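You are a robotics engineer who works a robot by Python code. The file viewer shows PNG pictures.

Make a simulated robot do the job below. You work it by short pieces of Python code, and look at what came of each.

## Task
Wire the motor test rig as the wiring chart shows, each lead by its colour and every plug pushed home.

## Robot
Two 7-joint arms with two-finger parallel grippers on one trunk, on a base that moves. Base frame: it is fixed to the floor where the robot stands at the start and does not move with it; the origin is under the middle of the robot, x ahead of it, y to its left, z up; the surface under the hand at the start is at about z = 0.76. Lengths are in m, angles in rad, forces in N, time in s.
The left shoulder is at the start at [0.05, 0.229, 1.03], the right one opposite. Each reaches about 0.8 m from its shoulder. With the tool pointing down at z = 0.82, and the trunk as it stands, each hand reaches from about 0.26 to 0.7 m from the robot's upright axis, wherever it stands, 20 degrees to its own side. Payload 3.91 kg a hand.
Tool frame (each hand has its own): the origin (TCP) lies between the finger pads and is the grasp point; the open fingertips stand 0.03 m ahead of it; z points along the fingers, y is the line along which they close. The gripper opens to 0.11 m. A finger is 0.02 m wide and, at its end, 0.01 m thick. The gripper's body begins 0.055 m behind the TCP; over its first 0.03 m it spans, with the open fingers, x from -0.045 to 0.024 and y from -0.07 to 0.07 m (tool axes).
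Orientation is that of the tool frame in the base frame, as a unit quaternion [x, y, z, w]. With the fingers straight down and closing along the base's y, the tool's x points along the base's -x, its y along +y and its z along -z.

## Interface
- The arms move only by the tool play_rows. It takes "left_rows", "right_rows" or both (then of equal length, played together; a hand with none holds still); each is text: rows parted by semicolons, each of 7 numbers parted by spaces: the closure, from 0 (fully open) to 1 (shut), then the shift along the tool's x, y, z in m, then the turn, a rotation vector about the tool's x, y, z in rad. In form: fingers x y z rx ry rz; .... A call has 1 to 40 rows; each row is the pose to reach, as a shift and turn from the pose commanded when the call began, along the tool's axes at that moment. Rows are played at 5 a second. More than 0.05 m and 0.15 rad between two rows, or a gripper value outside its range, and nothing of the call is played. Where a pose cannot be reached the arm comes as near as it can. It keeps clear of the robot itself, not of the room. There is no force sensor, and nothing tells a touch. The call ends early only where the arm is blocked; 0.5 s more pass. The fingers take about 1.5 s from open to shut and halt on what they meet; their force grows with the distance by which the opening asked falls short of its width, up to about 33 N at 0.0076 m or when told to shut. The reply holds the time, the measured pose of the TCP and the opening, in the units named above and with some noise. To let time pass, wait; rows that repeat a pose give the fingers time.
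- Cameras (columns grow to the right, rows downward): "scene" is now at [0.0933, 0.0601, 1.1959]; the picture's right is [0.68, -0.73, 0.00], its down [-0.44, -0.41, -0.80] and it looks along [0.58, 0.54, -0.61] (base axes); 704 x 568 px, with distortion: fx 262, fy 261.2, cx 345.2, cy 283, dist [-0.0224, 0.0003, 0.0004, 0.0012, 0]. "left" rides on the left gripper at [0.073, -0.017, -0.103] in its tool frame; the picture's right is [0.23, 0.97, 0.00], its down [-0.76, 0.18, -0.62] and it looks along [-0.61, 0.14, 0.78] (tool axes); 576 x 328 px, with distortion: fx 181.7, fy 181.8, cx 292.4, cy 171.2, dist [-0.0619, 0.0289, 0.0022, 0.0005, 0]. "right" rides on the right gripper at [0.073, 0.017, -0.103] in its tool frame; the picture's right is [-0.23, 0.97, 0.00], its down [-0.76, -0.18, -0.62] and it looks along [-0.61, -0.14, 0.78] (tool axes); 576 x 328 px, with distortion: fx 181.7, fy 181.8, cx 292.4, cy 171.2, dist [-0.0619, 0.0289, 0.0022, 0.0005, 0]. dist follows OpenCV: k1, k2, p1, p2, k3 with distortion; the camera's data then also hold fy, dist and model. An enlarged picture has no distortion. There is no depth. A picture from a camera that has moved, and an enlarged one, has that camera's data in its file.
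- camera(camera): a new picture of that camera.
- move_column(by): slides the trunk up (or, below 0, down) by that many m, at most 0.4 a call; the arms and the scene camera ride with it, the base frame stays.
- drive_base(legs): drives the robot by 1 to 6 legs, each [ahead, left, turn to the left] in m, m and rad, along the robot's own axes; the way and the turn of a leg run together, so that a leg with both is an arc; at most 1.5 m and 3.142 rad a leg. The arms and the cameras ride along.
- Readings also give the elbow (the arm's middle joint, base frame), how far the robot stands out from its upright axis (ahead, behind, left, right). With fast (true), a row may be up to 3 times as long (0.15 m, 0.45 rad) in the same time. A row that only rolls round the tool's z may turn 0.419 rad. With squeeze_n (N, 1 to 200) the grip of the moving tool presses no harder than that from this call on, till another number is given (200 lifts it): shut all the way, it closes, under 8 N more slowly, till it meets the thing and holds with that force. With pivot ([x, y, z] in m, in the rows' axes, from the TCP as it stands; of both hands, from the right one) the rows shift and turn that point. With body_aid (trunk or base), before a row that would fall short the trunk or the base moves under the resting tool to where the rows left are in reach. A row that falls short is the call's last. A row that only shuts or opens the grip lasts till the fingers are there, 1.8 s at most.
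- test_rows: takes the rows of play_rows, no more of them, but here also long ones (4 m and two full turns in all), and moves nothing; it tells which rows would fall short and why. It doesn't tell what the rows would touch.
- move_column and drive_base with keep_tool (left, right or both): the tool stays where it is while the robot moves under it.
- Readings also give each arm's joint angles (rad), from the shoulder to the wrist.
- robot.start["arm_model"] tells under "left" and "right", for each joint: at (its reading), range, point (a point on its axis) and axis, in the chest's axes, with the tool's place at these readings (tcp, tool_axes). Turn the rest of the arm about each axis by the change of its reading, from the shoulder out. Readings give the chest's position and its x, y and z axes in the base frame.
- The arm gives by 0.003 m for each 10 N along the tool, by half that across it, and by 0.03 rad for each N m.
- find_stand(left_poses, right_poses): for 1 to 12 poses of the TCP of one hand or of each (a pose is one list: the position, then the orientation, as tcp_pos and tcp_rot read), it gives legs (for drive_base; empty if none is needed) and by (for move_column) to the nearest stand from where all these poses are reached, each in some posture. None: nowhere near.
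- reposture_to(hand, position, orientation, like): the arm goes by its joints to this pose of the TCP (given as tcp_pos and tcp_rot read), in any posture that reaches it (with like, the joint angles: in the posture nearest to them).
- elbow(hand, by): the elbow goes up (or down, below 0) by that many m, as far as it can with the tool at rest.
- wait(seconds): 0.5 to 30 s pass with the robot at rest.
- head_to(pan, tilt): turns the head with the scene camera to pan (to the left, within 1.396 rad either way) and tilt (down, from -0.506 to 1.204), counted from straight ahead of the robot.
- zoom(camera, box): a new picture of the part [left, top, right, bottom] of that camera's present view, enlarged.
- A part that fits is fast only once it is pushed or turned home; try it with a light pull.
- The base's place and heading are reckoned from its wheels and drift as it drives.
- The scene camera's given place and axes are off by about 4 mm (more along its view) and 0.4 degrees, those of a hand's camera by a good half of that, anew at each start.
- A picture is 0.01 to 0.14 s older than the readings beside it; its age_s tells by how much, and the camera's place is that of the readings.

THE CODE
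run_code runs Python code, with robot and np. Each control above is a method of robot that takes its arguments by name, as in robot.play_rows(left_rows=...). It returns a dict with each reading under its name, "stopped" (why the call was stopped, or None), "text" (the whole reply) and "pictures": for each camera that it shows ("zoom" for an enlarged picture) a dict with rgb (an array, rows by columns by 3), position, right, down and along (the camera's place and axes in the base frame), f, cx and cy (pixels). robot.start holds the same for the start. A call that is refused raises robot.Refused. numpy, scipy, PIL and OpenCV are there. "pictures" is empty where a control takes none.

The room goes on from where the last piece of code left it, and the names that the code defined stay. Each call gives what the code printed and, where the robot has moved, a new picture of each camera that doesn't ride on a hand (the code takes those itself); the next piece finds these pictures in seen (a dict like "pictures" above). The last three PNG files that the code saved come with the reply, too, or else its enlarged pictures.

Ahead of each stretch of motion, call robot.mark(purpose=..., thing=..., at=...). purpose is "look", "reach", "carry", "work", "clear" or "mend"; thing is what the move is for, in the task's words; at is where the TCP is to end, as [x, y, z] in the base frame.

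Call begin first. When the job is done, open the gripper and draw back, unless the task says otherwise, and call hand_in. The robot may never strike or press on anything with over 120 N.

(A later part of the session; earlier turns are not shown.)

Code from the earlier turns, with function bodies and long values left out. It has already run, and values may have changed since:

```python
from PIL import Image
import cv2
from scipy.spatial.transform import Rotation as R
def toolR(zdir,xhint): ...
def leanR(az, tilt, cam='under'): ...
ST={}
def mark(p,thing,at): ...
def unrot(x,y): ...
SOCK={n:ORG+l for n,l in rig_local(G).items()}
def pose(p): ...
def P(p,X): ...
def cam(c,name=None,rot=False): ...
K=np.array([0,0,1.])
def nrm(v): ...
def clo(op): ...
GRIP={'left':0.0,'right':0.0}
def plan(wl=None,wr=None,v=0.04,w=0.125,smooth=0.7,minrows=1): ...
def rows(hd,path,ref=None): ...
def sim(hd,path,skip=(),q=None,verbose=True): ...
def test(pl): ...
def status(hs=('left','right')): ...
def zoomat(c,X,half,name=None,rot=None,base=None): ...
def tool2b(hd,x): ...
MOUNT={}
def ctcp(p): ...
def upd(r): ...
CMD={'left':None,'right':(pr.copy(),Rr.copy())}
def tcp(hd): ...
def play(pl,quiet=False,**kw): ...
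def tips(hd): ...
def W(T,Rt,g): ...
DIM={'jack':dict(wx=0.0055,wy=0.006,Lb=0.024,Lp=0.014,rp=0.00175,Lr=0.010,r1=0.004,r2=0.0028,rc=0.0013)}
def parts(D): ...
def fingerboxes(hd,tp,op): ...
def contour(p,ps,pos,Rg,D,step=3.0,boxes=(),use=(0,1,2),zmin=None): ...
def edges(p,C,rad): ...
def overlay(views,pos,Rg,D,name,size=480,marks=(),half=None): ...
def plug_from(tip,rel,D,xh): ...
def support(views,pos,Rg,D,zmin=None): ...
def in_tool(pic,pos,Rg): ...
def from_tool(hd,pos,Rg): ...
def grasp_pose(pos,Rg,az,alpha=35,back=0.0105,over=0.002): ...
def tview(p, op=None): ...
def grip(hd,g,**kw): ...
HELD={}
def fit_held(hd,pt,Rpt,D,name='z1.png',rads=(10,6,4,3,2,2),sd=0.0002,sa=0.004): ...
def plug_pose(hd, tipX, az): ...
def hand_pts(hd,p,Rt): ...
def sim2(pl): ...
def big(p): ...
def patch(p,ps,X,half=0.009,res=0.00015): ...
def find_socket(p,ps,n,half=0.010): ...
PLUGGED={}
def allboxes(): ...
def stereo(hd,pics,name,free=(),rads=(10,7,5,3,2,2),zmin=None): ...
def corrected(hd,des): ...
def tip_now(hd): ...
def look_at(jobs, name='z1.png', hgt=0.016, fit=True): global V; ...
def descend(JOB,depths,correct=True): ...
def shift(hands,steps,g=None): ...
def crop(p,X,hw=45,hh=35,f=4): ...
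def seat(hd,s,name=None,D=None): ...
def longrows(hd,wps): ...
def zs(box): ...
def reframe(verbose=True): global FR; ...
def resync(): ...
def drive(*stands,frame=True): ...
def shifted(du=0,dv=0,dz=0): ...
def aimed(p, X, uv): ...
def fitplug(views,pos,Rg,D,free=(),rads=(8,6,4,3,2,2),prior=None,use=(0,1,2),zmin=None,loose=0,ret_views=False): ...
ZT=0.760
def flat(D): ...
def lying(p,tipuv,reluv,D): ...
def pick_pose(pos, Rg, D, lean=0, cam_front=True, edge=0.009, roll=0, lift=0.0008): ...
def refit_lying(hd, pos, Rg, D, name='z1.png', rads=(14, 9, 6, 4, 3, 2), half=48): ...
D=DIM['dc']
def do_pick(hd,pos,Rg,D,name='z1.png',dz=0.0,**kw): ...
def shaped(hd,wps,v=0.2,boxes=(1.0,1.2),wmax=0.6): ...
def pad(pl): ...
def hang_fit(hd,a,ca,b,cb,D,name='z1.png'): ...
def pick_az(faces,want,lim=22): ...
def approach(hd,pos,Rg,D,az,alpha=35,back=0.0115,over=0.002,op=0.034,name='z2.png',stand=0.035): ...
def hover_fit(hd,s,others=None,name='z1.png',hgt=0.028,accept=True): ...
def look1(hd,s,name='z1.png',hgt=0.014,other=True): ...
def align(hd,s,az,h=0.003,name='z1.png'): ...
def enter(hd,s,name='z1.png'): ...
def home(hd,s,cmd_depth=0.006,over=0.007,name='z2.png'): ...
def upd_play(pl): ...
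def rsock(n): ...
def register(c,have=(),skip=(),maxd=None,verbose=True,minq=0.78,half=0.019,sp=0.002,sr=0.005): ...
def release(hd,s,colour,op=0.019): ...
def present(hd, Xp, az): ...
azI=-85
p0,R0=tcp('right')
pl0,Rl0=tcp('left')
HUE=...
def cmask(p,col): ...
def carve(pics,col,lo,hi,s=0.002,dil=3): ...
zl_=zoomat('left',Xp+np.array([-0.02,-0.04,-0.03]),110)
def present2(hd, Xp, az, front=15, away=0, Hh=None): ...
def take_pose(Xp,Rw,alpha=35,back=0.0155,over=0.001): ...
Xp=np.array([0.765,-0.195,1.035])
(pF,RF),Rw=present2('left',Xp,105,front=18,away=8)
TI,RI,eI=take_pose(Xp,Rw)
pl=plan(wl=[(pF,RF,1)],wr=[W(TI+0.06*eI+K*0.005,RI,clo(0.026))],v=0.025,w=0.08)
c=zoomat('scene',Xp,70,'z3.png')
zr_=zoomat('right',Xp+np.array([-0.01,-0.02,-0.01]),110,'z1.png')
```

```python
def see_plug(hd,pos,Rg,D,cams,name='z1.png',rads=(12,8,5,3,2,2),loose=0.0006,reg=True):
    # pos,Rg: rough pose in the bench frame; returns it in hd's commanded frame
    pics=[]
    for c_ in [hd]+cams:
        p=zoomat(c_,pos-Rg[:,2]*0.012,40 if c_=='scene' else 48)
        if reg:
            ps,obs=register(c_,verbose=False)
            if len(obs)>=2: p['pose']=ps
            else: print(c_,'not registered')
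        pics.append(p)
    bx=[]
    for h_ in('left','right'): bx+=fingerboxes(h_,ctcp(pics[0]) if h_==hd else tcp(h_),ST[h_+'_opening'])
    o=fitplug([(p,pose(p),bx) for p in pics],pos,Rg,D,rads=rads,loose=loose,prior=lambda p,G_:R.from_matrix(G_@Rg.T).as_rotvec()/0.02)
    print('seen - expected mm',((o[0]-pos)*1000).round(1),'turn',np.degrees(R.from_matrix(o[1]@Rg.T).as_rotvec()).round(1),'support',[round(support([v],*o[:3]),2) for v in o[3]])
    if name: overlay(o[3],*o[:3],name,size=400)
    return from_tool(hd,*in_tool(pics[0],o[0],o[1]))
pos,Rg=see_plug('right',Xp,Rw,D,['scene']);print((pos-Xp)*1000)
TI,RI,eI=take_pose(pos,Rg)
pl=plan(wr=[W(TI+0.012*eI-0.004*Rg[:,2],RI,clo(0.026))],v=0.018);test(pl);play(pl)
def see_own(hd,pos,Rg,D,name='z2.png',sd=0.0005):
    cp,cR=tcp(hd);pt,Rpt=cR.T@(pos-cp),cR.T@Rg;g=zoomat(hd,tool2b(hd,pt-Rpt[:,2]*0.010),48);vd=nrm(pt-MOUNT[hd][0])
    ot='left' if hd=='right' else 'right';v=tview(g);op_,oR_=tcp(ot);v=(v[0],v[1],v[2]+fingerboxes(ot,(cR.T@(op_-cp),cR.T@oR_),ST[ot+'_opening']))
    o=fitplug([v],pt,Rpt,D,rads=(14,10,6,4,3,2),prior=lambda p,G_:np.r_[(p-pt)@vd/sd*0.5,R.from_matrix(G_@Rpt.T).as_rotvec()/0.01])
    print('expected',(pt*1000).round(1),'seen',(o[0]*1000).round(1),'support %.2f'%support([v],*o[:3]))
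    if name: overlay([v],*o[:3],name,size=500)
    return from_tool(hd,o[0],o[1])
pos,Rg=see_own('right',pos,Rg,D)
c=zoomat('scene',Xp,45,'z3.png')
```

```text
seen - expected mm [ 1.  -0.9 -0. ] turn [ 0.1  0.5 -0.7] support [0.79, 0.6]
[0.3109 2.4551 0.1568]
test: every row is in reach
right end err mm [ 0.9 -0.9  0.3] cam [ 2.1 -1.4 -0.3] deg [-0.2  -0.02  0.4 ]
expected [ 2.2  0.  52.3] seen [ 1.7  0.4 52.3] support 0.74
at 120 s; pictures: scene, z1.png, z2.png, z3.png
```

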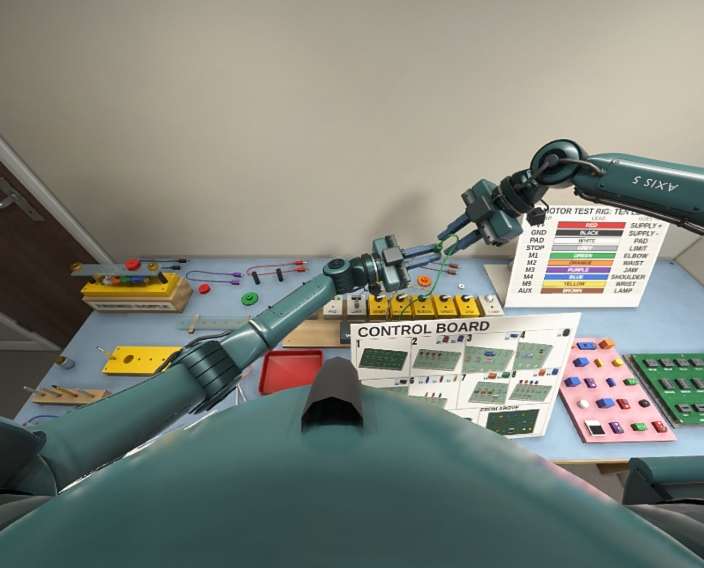

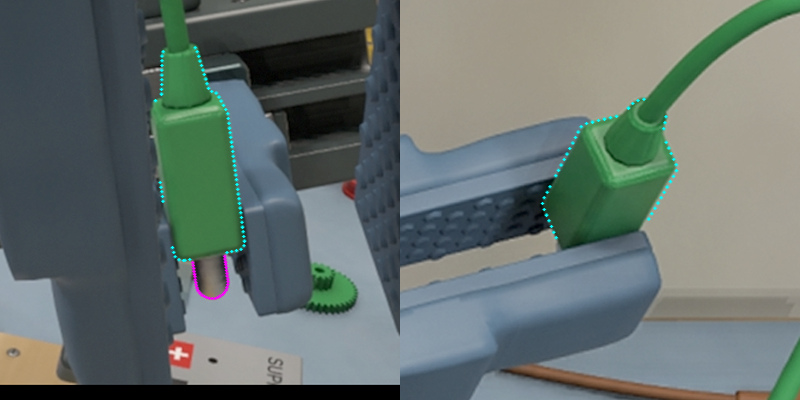

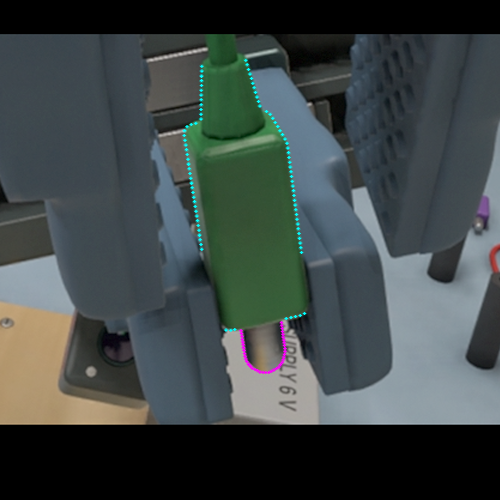

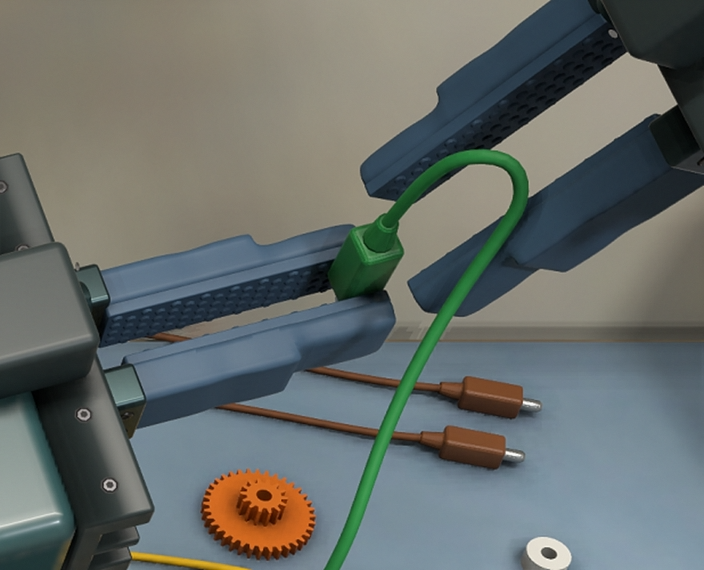

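```python
TI,RI,eI=take_pose(pos,Rg)
mark('reach','green lead, plug in the left hand',TI-0.03*RI[:,2])
pl=plan(wr=[W(TI,RI,clo(0.026))],v=0.007);play(pl)
pos,Rg=see_own('right',pos,Rg,D,'z1.png')
cp,cR=tcp('right');pt,Rpt=cR.T@(pos-cp),cR.T@Rg
if abs(pt[1])<0.0015 and np.linalg.norm(pos-0.0155*Rg[:,2]-tips('right'))<0.003:
    grip('right',1.0);print(ST['right_opening'],ST['left_opening'])
c=zoomat('scene',Xp,45,'z3.png')
```

```text
right end err mm [ 1.1 -0.8 -0.1] cam [ 1.7 -0.6  1. ] deg [-0.15  0.02  0.41]
expected [ 9.7  0.  42.1] seen [10.2  0.1 42.6] support 0.75
0.0109 0.0108
at 122 s; pictures: scene, z1.png, z3.png
```

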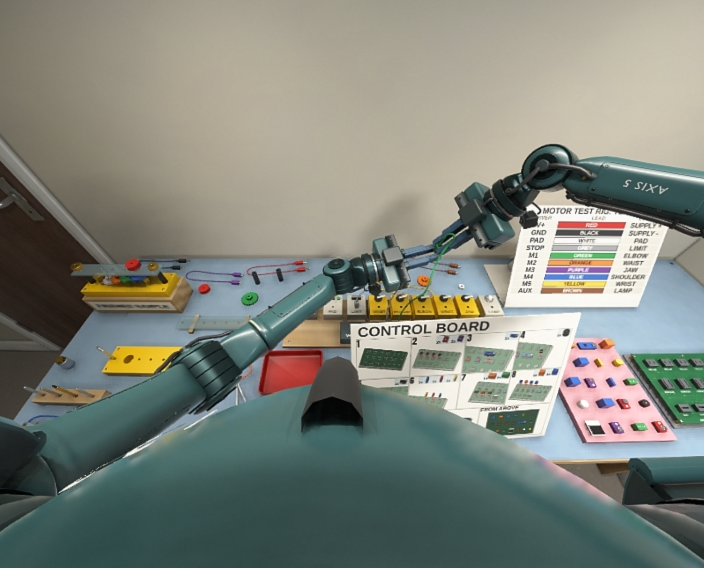

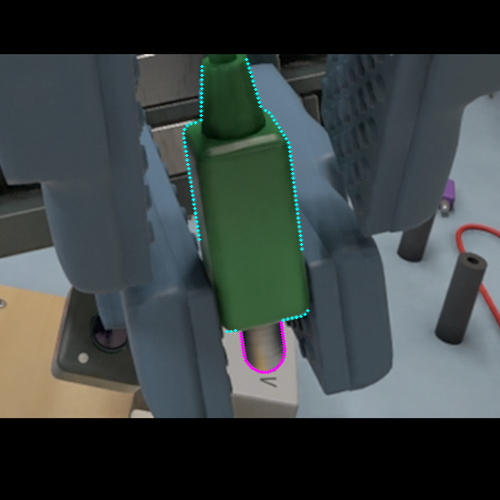

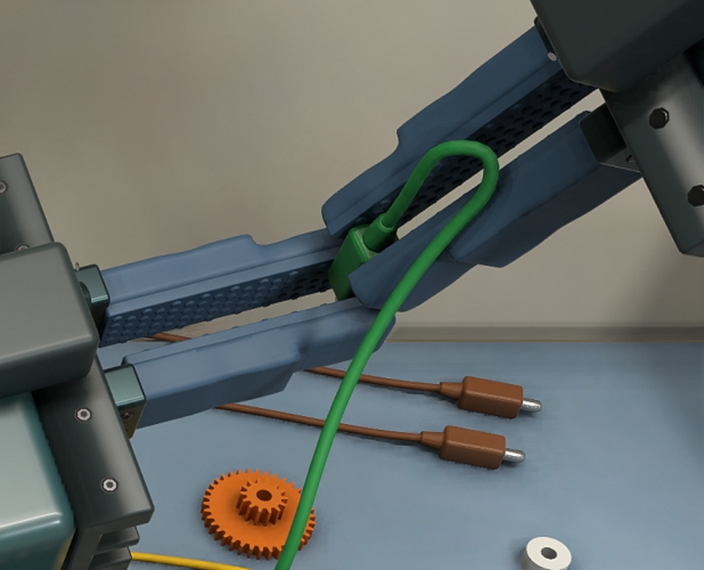

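```python
mark('clear','green lead, left hand lets go',[0.73,-0.05,1.05])
grip('left',clo(0.028));HELD.pop('left')
pl0,Rl0=tcp('left');pr0,Rr0=tcp('right')
fit_held('right',pt,Rpt,D,None)
azR=-98
pR,RR=plug_pose('right',SOCK['ELBOW']+K*0.018,azR)
pl=plan(wl=[(pl0-0.045*Rl0[:,2],Rl0,clo(0.028)),W([0.735,-0.075,1.02],leanR(100,65),clo(0.028)),W([0.735,-0.06,1.0],leanR(105,45),clo(0.028))],
        wr=[(pr0+np.array([0,-0.005,0.0]),Rr0,1),(pR+np.array([-0.005,-0.005,0.09]),RR,1),(pR,RR,1)],v=0.03)
sim2(pl);test(pl)
mark('carry','green lead to ELBOW',pR);play(pl);status()
oR=hover_fit('right','ELBOW',others=['left','scene'],accept=False)
c=zoomat('scene',[0.76,-0.17,0.88],70,'z3.png')
```

```text
right held: front [ 9.97 -0.01 42.7 ] alpha 35.0 side 0.0 support 0.77 open 0.0109
left 12 rows; ikerr 0.0000 q end [ 1.78  0.35 -2.22  1.65  2.13 -0.22 -0.46] elbow [0.583 0.318 1.317] [((0.06, 2), ('chart', 'body')), ((0.068, 0), ('chart', 'fore')), ((0.079, 3), ('chart', 'wrist')), ((0.095, 1), ('driver', 'cam'))]
right 12 rows; ikerr 0.0000 q end [ 1.21  0.71 -1.8   1.03 -0.85  0.86  1.62] elbow [ 0.52  -0.418  1.177] [((0.024, 11), ('knobs', 'finger')), ((0.039, 11), ('chart', 'fore')), ((0.039, 11), ('devices', 'finger')), ((0.043, 11), ('chart', 'elb'))]
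hands apart (0.005, 0, 'right', 'finger') grip distance [0.03 0.05 0.07 0.09 0.11 0.14 0.17 0.19 0.21 0.22 0.23 0.24] max 0.240
test: every row is in reach
left end err mm [-1.1  1.4 -0.8] cam [-1.6  0.5  0.2] deg [-0.23  0.21 -0.03]
right end err mm [ 0.   0.4 -0.8] cam [ 0.9 -2.3  0.1] deg [0.04 0.24 0.3 ]
left tips [ 0.735 -0.06   1.   ] open 0.0276 q [ 1.77  0.35 -2.21  1.66  2.14 -0.23 -0.47] elbow [0.584 0.322 1.312] [(0.06, 'chart', 'body'), (0.097, 'chart', 'finger')]
right tips [ 0.7871 -0.2231  0.8443] open 0.0109 q [ 1.23  0.71 -1.82  1.02 -0.83  0.87  1.61] elbow [ 0.522 -0.417  1.177] [(0.023, 'knobs', 'finger'), (0.038, 'chart', 'fore')]
t 126.0 chest [ 0.238  -0.0021  1.2651]
right reg shift mm [-2.2 -0.5 -2.1] deg [-0.08 -0.18 -0.12] V+(0.84,0.2px) M2(0.98,0.2px) M3(0.98,0.2px) M4(0.98,0.2px) M5(0.96,0.0px) ELBOW(0.98,0.2px) WRIST(0.98,0.1px)
left reg shift mm [-0.1 -1.  -1.1] deg [0.13 0.08 0.15] M3(0.96,0.4px) M4(0.96,0.2px) M5(0.86,0.2px) WAIST(0.98,0.2px) SHOULDER(0.99,0.3px) ELBOW(0.92,0.2px)
scene reg shift mm [ 0.7 -0.7 -0.7] deg [ 0.04  0.01 -0.  ] V+(0.91,0.3px) S+(0.94,0.1px) S-(0.94,0.1px) PAD(0.98,0.1px) WAIST(0.99,0.1px) SHOULDER(0.99,0.1px) ELBOW(0.98,0.2px) WRIST(0.98,0.2px) LAMP(0.99,0.1px)
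right in tool [10.26  0.05 42.2 ] was [ 9.97 -0.01 42.7 ] alpha 34.9 axis [ 0.006 -0.002 -1.   ] support [0.74, 0.76, 0.83]
ELBOW tip-socket mm [-0.9  -3.07 15.96]
at 126 s; pictures: scene, z1.png, z3.png
```

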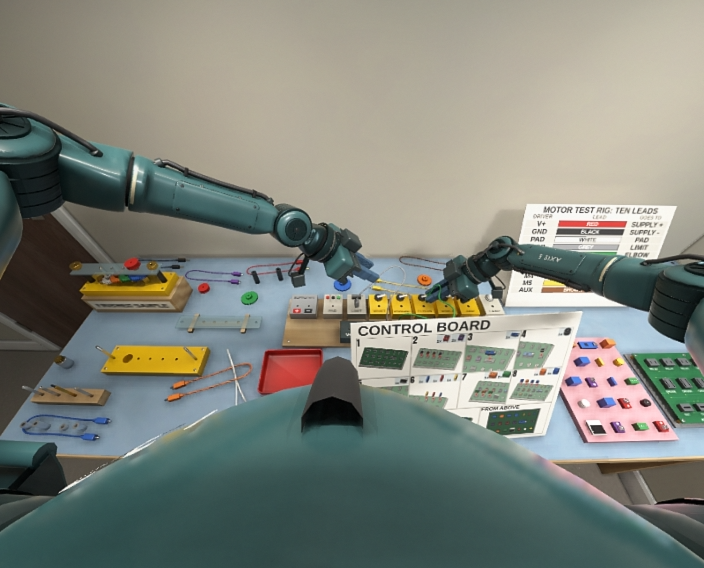

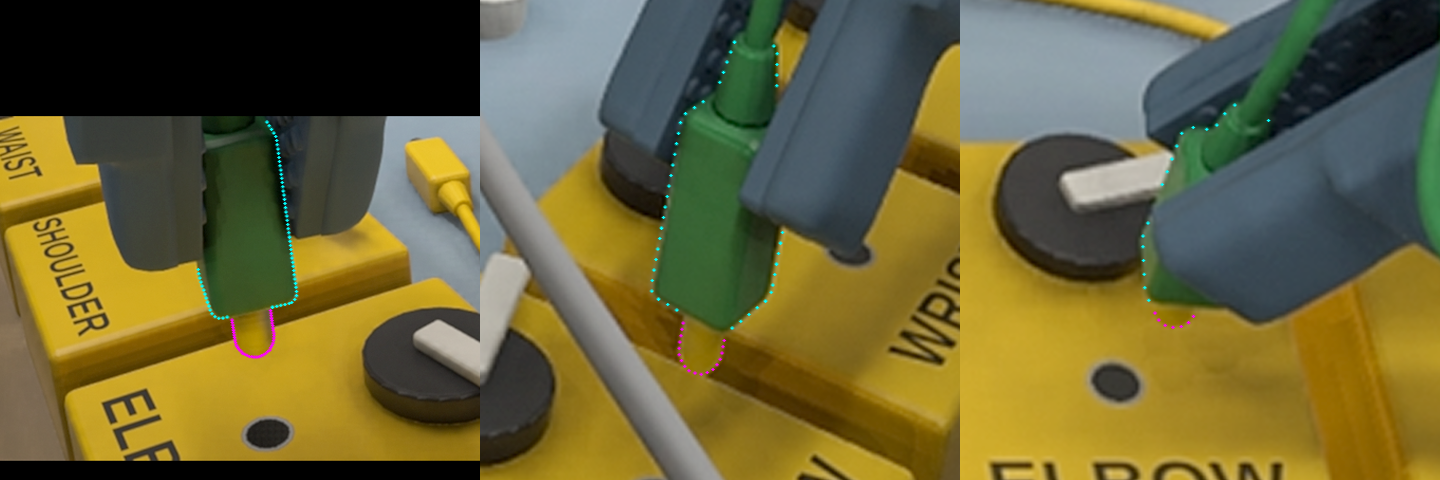

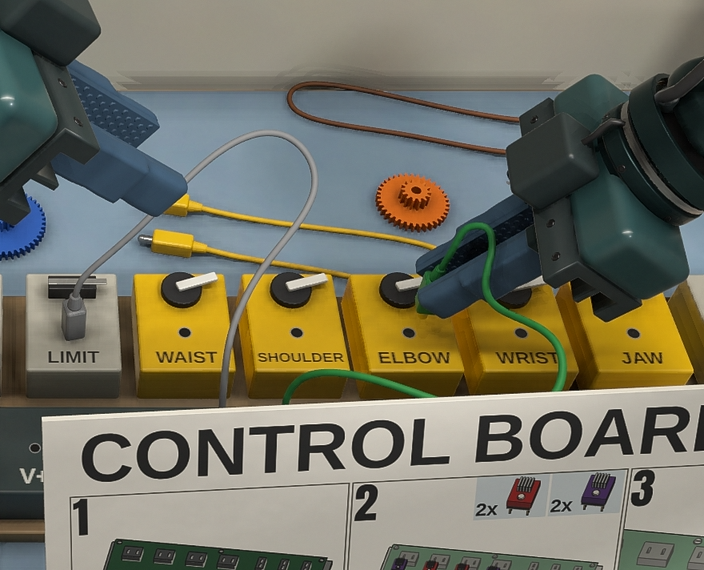

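```python
HELD['right'].update(pos=oR[1],R=oR[2])
def plug_in(hd,s,az,what):
    mark('carry',what+' to '+s,tcp(hd)[0]-K*0.013)
    e=align(hd,s,az,name='z1.png')
    if np.linalg.norm(e[:2])>0.0016 or not 0.001<e[2]<0.006: print('not aligned');return False
    mark('work',what+' plug into '+s,tcp(hd)[0]-K*(0.003+HELD[hd]['D']['Lp']))
    e=enter(hd,s,'z2.png')
    if not(e[2]<-0.0025 and np.linalg.norm(e[:2])<0.0012): print('not entered');return False
    return home(hd,s,name='z3.png')
plug_in('right','ELBOW',azR,'green lead')
```

```text
right ELBOW tip-socket mm [ 1.1  -0.63  3.96] axis [ 0.006 -0.002 -1.   ] by ['V+', 'M2', 'M3', 'M4', 'M5', 'WRIST']
right ELBOW tip-socket mm [ 0.11 -0.19 -3.49] axis [ 0.004  0.    -1.   ] by ['V+', 'M2', 'M3', 'M4', 'M5', 'WRIST']
right give mm [ 0.8 -0.7  7.1]
right ELBOW tip-socket mm [ 0.16 -0.18 -9.87] axis [ 0.001  0.003 -1.   ] by ['M2', 'M3', 'M4', 'M5', 'WRIST']
right give mm [ 1.  -0.3 -1.3]
right ELBOW tip-socket mm [ 0.15 -0.24 -9.81] axis [-0.002 -0.004 -1.   ] by ['V+', 'M2', 'M3', 'M4', 'M5', 'WRIST']
pressed depth 9.87, after the pull 9.81, pin 9.9
at 131 s; pictures: scene, z1.png, z2.png, z3.png
```

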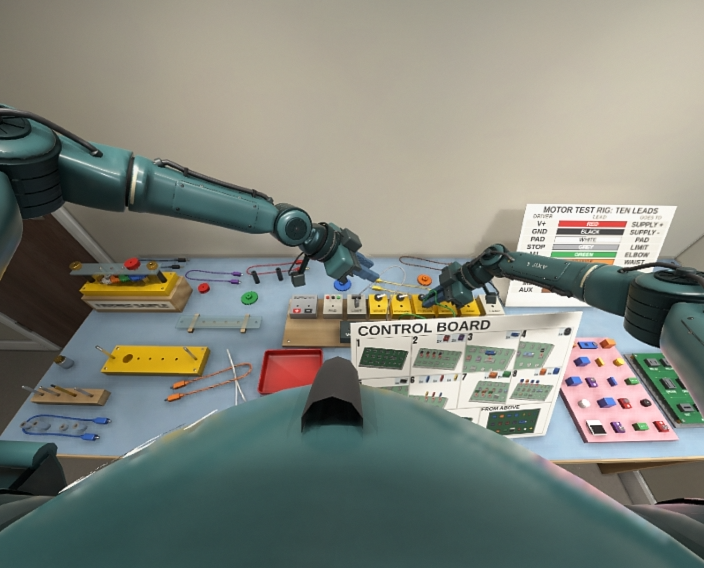

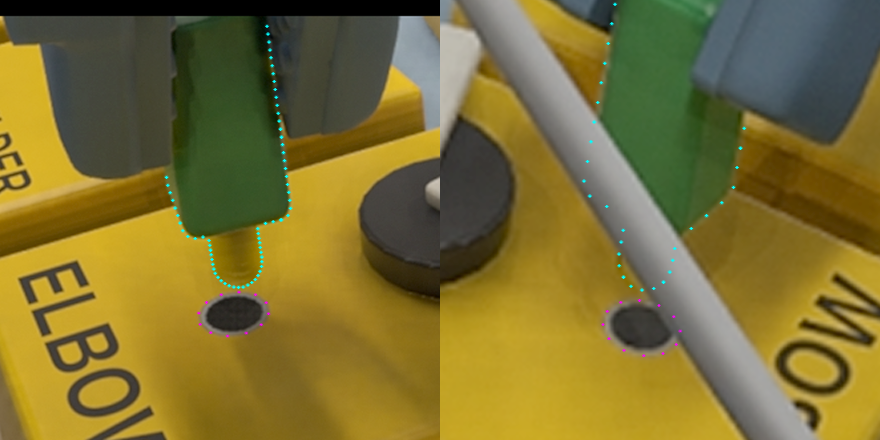

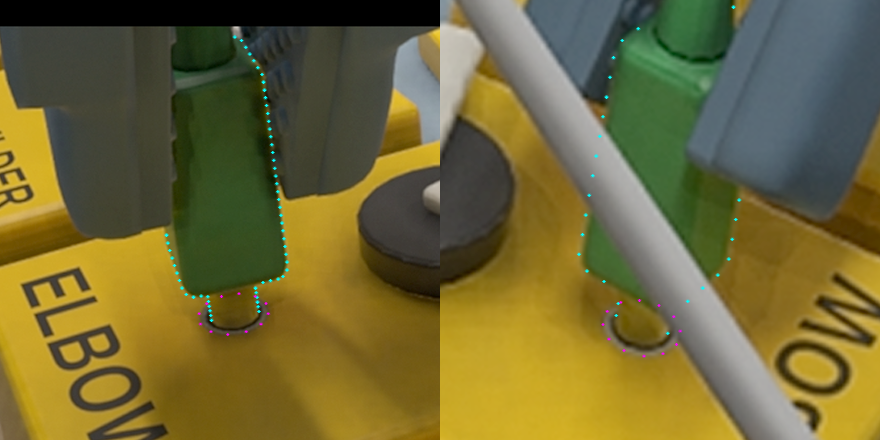

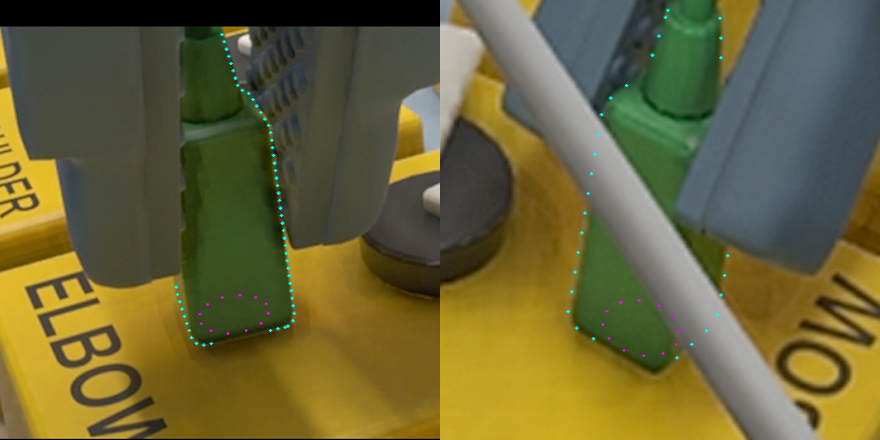

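```python
mark('clear','green lead plug in ELBOW',[0.76,-0.29,0.96]);release('right','ELBOW','green')
p0,R0=tcp('right')
pl=plan(wr=[(p0-0.04*R0[:,2]+K*0.003,R0,clo(0.02)),(p0-0.09*R0[:,2]+K*0.03,R0,clo(0.028))],v=0.028);sim2(pl);play(pl,quiet=True)
a=cam('left','z1.png',True);b=cam('right','z2.png',True);c=zoomat('scene',[0.76,-0.17,0.86],70,'z3.png')
```

```text
right 7 rows; ikerr 0.0000 q end [ 1.38  0.88 -1.82  1.18 -0.86  1.    1.68] elbow [ 0.496 -0.458  1.22 ] [((0.003, 0), ('knobs', 'finger')), ((0.017, 0), ('devices', 'finger')), ((0.025, 0), ('chart', 'fore')), ((0.027, 0), ('chart', 'elb'))]
hands apart (0.175, 0, 'right', 'body') grip distance [0.25 0.25 0.25 0.24 0.24 0.24 0.24] max 0.254
at 134 s; pictures: scene, z1.png, z2.png, z3.png
```

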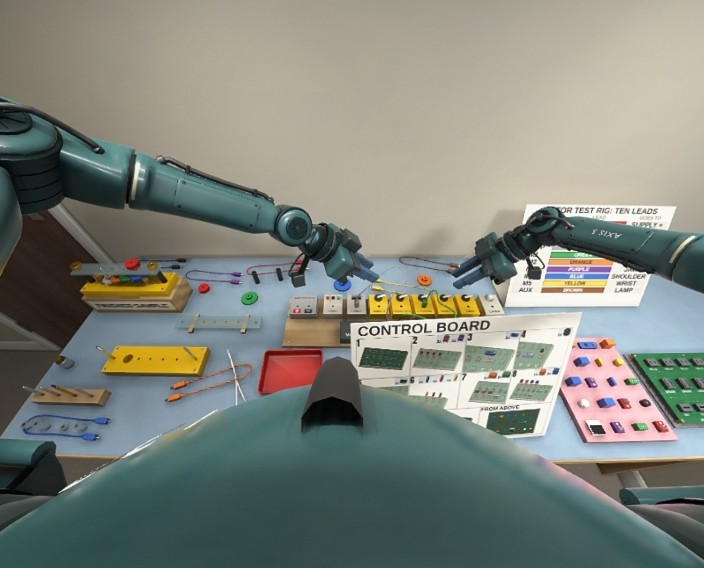

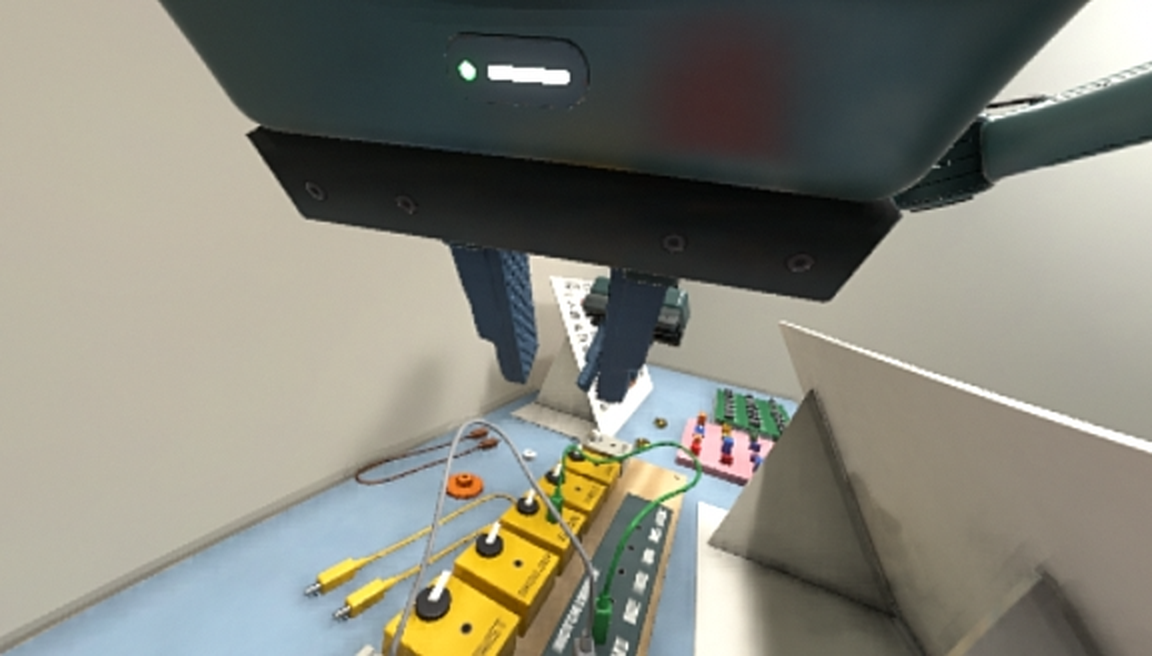

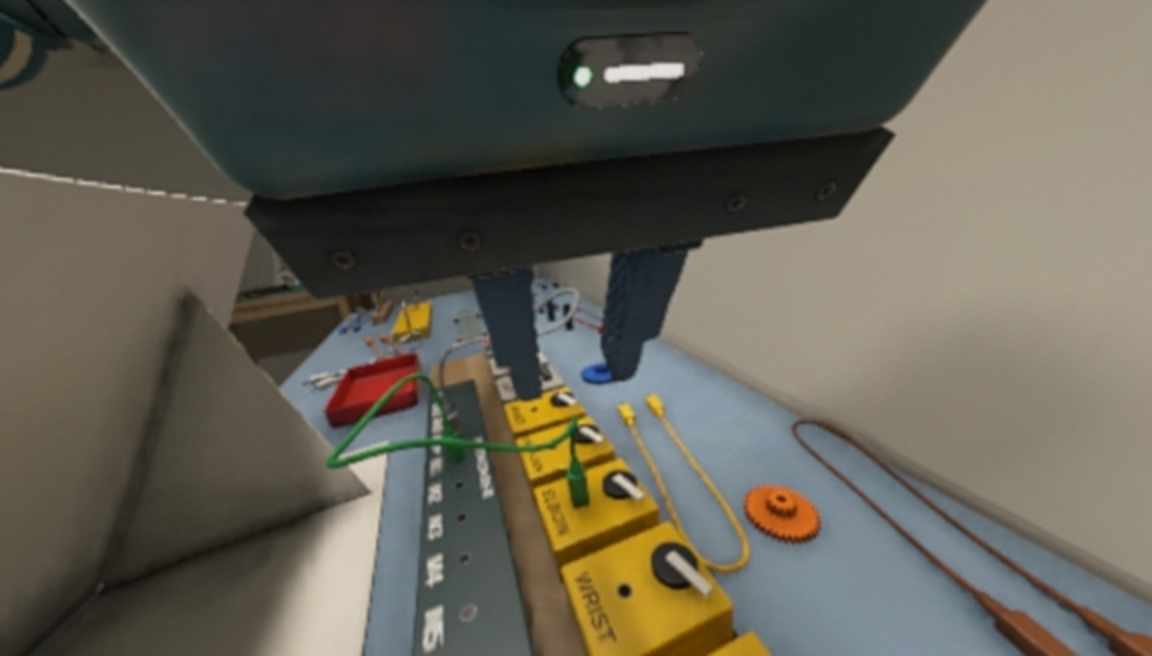

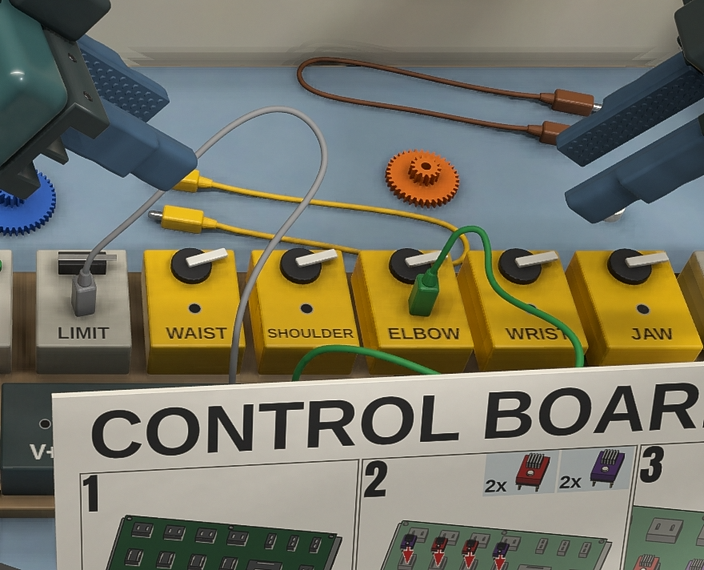

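```python
D=DIM['dc']
pos=np.array([0.535,0.421,0.7659]);Rg=toolR([-0.3,0.95,0],K)
def pick45(pos,Rg,D,yaw=0,alpha=45,back=0.011,lift=0.0008):
    # grip from which the same hand can plug in: hand over the cable side, camera on top
    d_=R.from_euler('z',yaw,degrees=True).apply(nrm(Rg[:,2]*[1,1,0]));t=np.radians(alpha);Rt=toolR(np.cos(t)*d_-np.sin(t)*K,np.sin(t)*d_+np.cos(t)*K)
    T=pos-0.017*nrm(Rg[:,2]*[1,1,0])+(0.017-back)*d_;T[2]=ZT+lift+0.01*np.cos(t);return T,Rt
T,Rt=pick45(pos,Rg,D,yaw=-14)
pl=plan(wl=[W([0.69,0.14,1.02],leanR(100,15),clo(0.028)),W([0.58,0.33,0.96],leanR(-86,25,'top'),clo(0.028)),W(T+np.array([0,-0.01,0.085]),Rt,clo(0.028))],
        wr=[W([0.75,-0.24,1.0],leanR(-90,35),clo(0.03)),W([0.72,-0.08,1.02],leanR(-78,35),clo(0.035)),W([0.69,0.04,1.0],leanR(-75,35),clo(0.04))])
sim2(pl);test(pl)
mark('reach','orange lead, first plug',T-0.03*Rt[:,2]);play(pl)
g1=zoomat('left',[0.555,0.40,0.767],55,'z1.png');g2=zoomat('right',[0.58,0.33,0.767],70,'z2.png')
```

```text
left 16 rows; ikerr 0.0000 q end [ 1.53  0.76 -2.53  1.99  0.99 -1.5  -0.  ] elbow [0.521 0.433 1.242] [((0.057, 15), ('post1', 'finger')), ((0.063, 0), ('chart', 'body')), ((0.071, 15), ('post1', 'body')), ((0.071, 15), ('ybase', 'finger'))]
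right 16 rows; ikerr 0.0000 q end [ 1.6   0.4  -1.89  1.54 -1.02  0.85  2.18] elbow [ 0.583 -0.333  1.269] [((0.058, 15), ('chart', 'body')), ((0.071, 15), ('chart', 'finger')), ((0.092, 0), ('chart', 'fore')), ((0.092, 2), ('chart', 'cam'))]
hands apart (0.18, 15, 'left', 'wrist') grip distance [0.25 0.3  0.36 0.4  0.42 0.43 0.43 0.42] max 0.433
test: every row is in reach
left end err mm [-0.4  0.5  0.3] cam [-0.8 -0.7  0.3] deg [-0.05 -0.26  0.17]
right end err mm [-0.6 -1.2 -0.4] cam [ 0.4 -2.  -0.8] deg [-0.36  0.06  0.18]
at 137 s; pictures: scene, z1.png, z2.png
```

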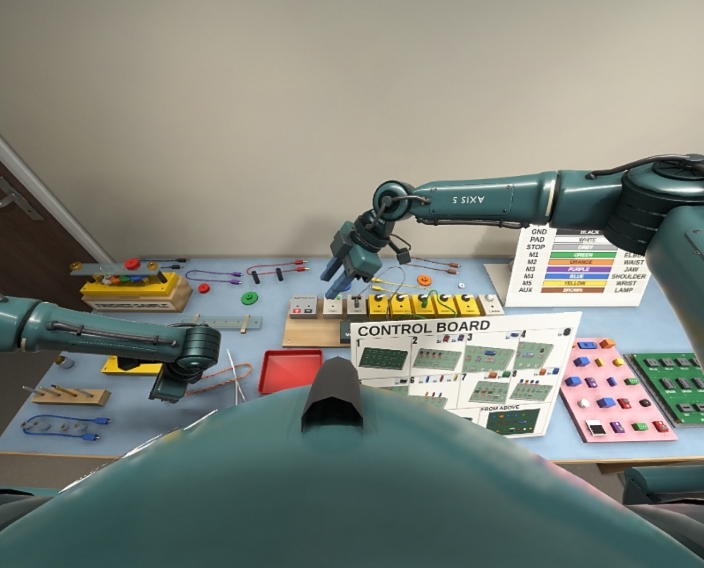

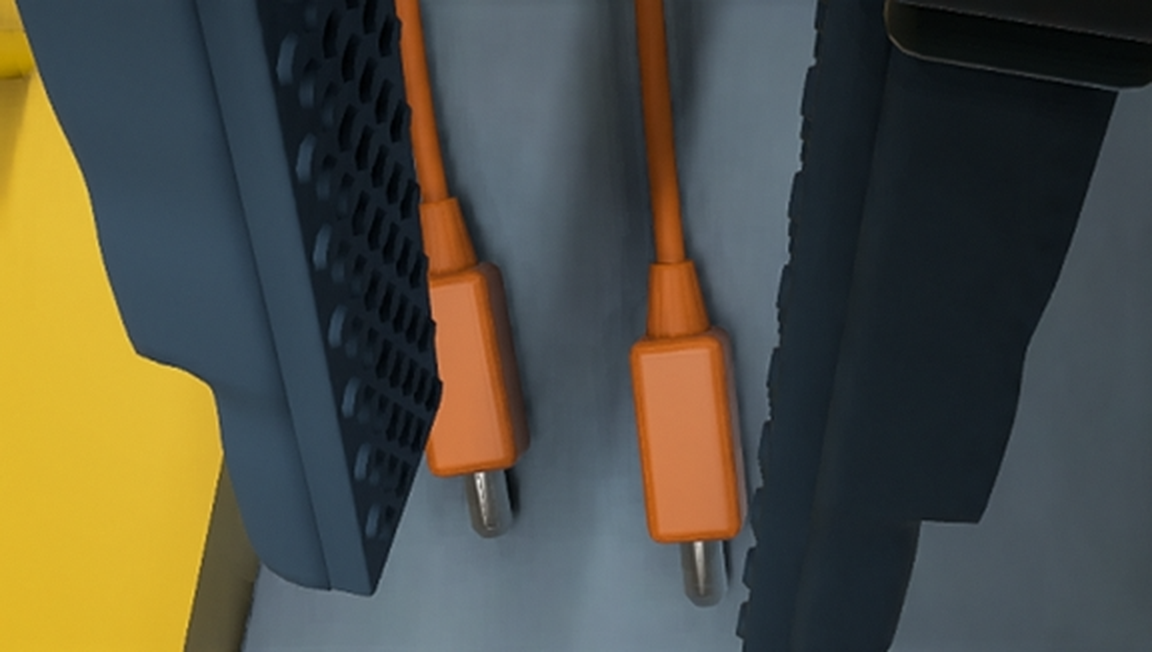

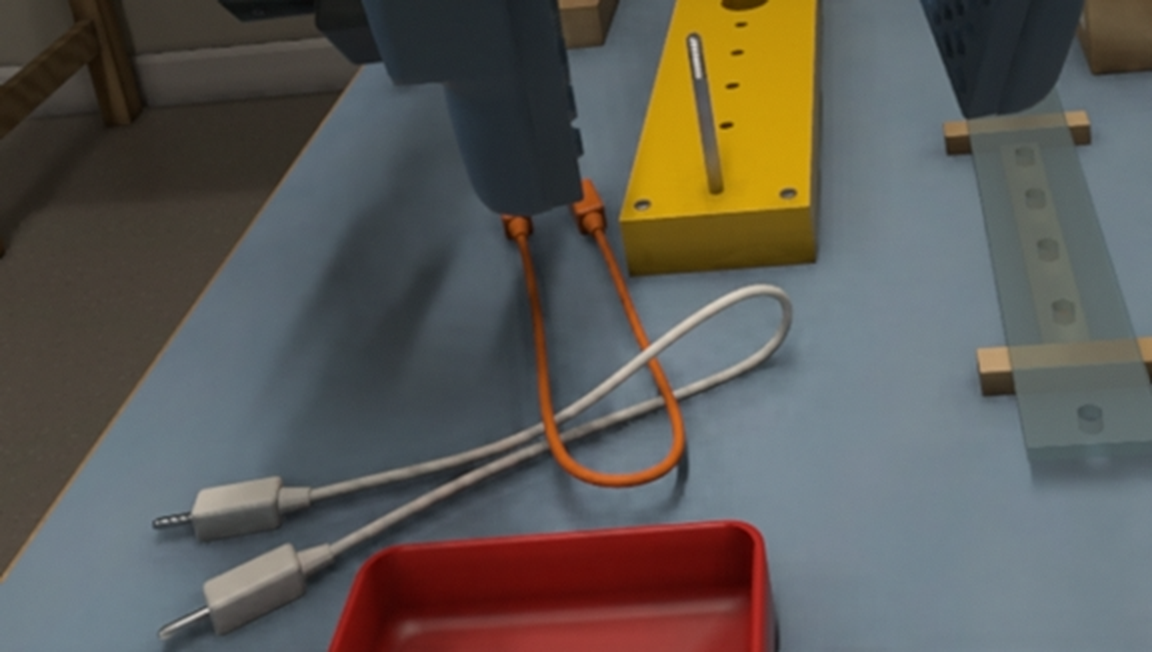

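```python
pos,Rg,L_=lying(g1,unrot(704,604),unrot(671,263),D);print(pos,L_)
o=fitplug([(g1,pose(g1),[])],pos,Rg,D,prior=flat(D));pos,Rg=from_tool('left',*in_tool(g1,o[0],o[1]));print(pos,Rg[:,2],support(o[3],*o[:3]))
T,Rt=pick45(pos,Rg,D,yaw=-12)
pl=plan(wl=[W(T+K*0.02,Rt,clo(0.029))],v=0.025);sim('left',pl['left']);test(pl);play(pl)
pos,Rg=refit_lying('left',pos,Rg,D)
T,Rt=pick45(pos,Rg,D,yaw=-12);sim('left',[W(T,Rt,clo(0.029))])
```

```text
[0.5343 0.4217 0.7659] 0.043943226941829255
[0.5343 0.4235 0.7658] [-0.3298  0.9441  0.0049] 0.9021393898950324
left 5 rows; ikerr 0.0000 q end [ 1.18  0.82 -2.23  1.75  0.85 -1.53 -0.1 ] elbow [0.49  0.444 1.17 ] [((0.017, 4), ('post1', 'body')), ((0.027, 4), ('ybase', 'finger')), ((0.048, 4), ('ybase', 'body')), ((0.049, 3), ('post1', 'finger'))]
test: every row is in reach
left end err mm [-0.6 -0.1 -0.5] cam [-1.  -0.9 -0.2] deg [0.24 0.17 0.1 ]
moved mm [ 0.4 -0.1  0. ] dir [-0.328  0.945  0.   ] support 0.76 height by size -0.8
left 1 rows; ikerr 0.0000 q end [ 1.09  0.81 -2.16  1.68  0.81 -1.52 -0.12] elbow [0.485 0.44  1.152] [((0.013, 0), ('post1', 'body')), ((0.017, 0), ('ybase', 'finger')), ((0.035, 0), ('ybase', 'body')), ((0.049, 0), ('post1', 'finger'))]
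at 139 s; pictures: scene, z1.png
```

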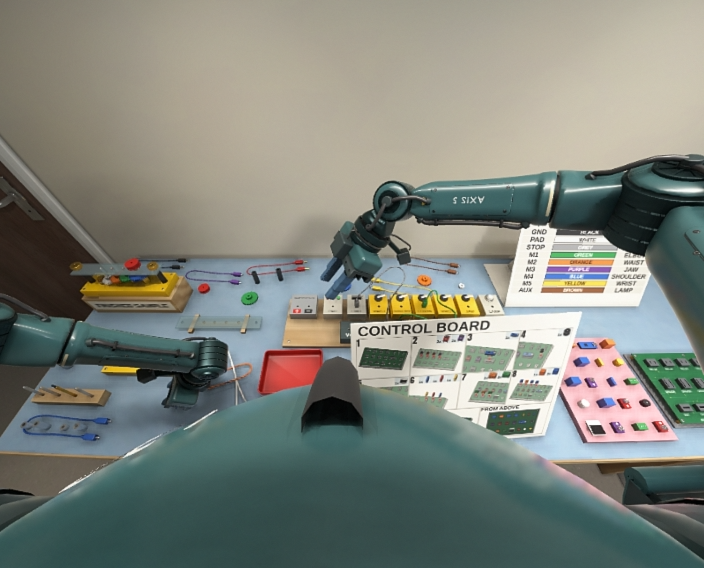

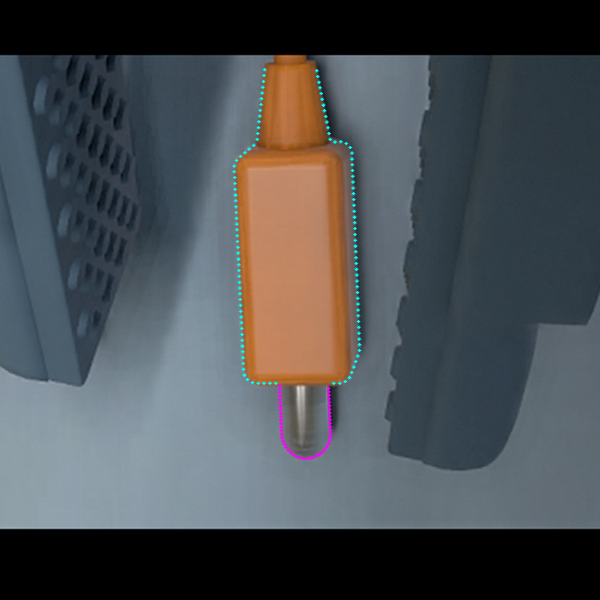

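```python
def do_pick45(hd,pos,Rg,D,name='z1.png',dz=-0.0005,**kw):
    T,Rt=pick45(pos,Rg,D,**kw);T=T+K*dz
    pl=plan(**{'w'+hd[0]:[W(T,Rt,GRIP[hd])]},v=0.01);pl[hd].append(W(T,Rt,1.0));play(pl)
    p0,R0=tcp(hd);z=R0.T@Rg[:,2];z[1]=0;z=nrm(z);pt=R0.T@(pos-0.017*Rg[:,2]-p0)+0.017*z
    return fit_held(hd,pt,toolR(z,[1,0,0]),D,name)
mark('reach','orange lead, first plug',T-0.03*Rt[:,2])
do_pick45('left',pos,Rg,D,yaw=-12)
Rt=tcp('left')[1];T0=tips('left')
pl=plan(wl=[W(T0+np.array([-0.003,-0.005,0.075]),Rt,1),W([0.585,0.31,0.97],leanR(-80,22,'top'),1),W([0.645,0.225,1.075],leanR(-80,3,'top'),1)],v=0.03);sim2(pl);test(pl)
mark('carry','orange lead',pl['left'][-1][0]);play(pl)
g2=zoomat('right',[0.60,0.30,0.82],110,'z2.png');c=zoomat('scene',[0.6,0.3,0.85],80,'z3.png')
```

```text
left end err mm [ 0.  -0.7  8.4] cam [ 0.8 -2.6  8.8] deg [ 1.22 -0.78  0.18]
left held: front [ 6.26  0.54 38.73] alpha 45.1 side 2.3 support 0.36 open 0.0108
left 15 rows; ikerr 0.0000 q end [ 1.66  0.95 -1.59  2.01  1.63 -1.64 -0.34] elbow [0.483 0.466 1.286] [((0.014, 0), ('post1', 'body')), ((0.027, 0), ('ybase', 'finger')), ((0.041, 0), ('ybase', 'body')), ((0.058, 0), ('post1', 'finger'))]
hands apart (0.16, 14, 'left', 'body') grip distance [0.46 0.45 0.43 0.41 0.39 0.37 0.34 0.32 0.3  0.28 0.26 0.24 0.22 0.21 0.21] max 0.460
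test: every row is in reach
left end err mm [-0.8  1.4  0. ] cam [-0.8 -0.5  0.7] deg [ 0.2  -0.07 -0.08]
at 146 s; pictures: scene, z1.png, z2.png, z3.png
```

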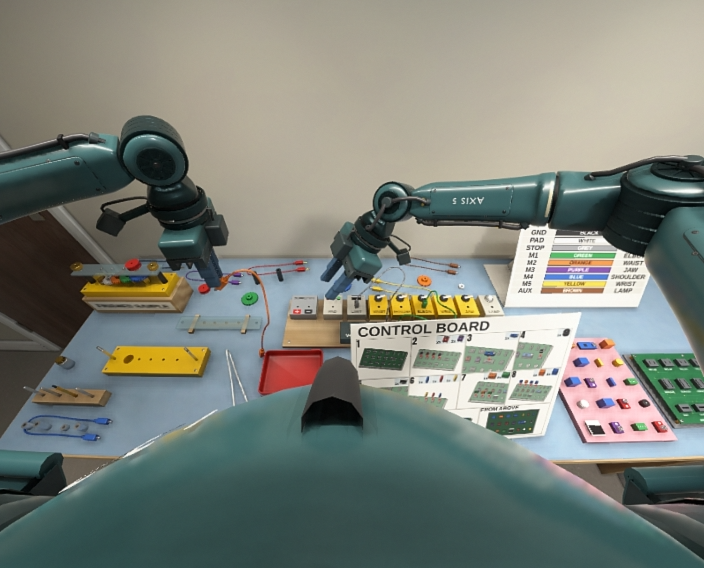

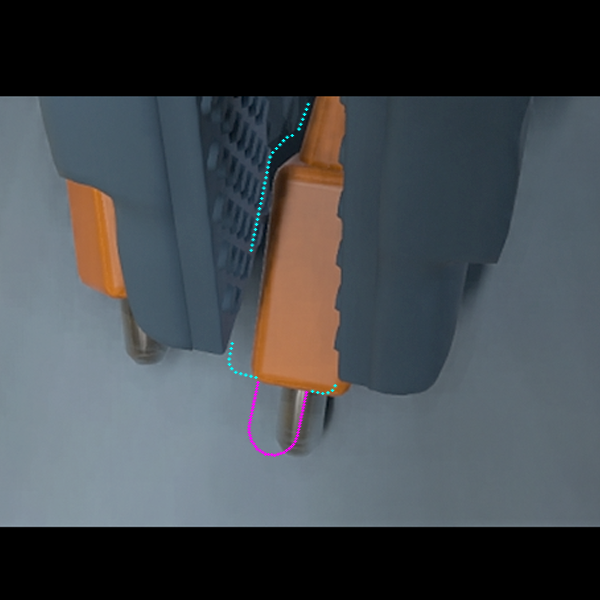

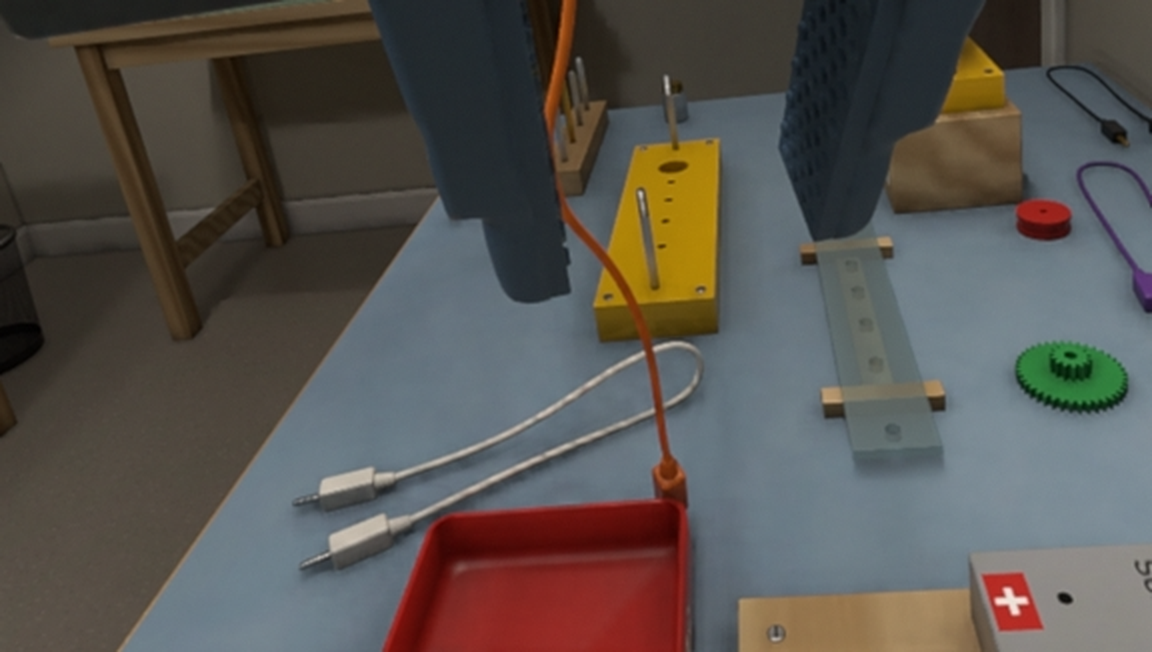

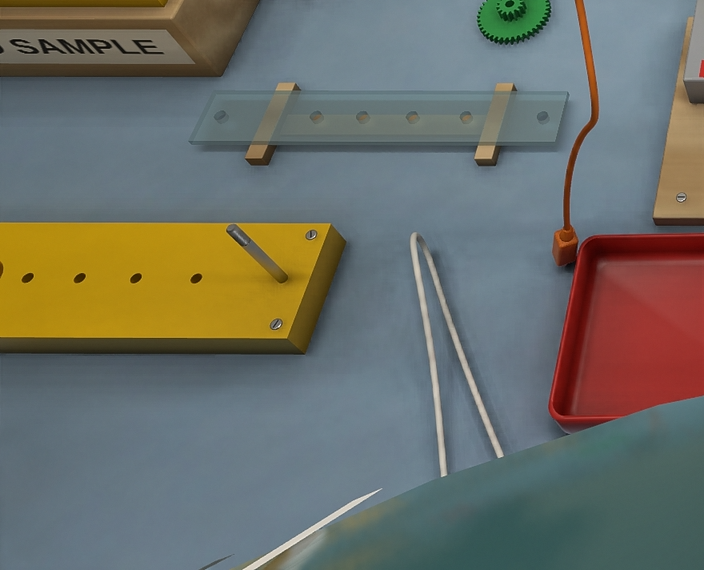

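```python
Xh=tips('left')
a=zoomat('left',Xh,48);b=zoomat('scene',Xh,40);c=zoomat('right',Xh,48)
Image.fromarray(np.concatenate([cv2.resize(a['rgb'][::-1,::-1],(1002,570),interpolation=cv2.INTER_CUBIC),b['rgb']],1)).save('z1.png')
print(ST['left_opening'],b['rgb'].shape)
```

```text
0.0108 (570, 704, 3)
at 146 s; pictures: z1.png
```

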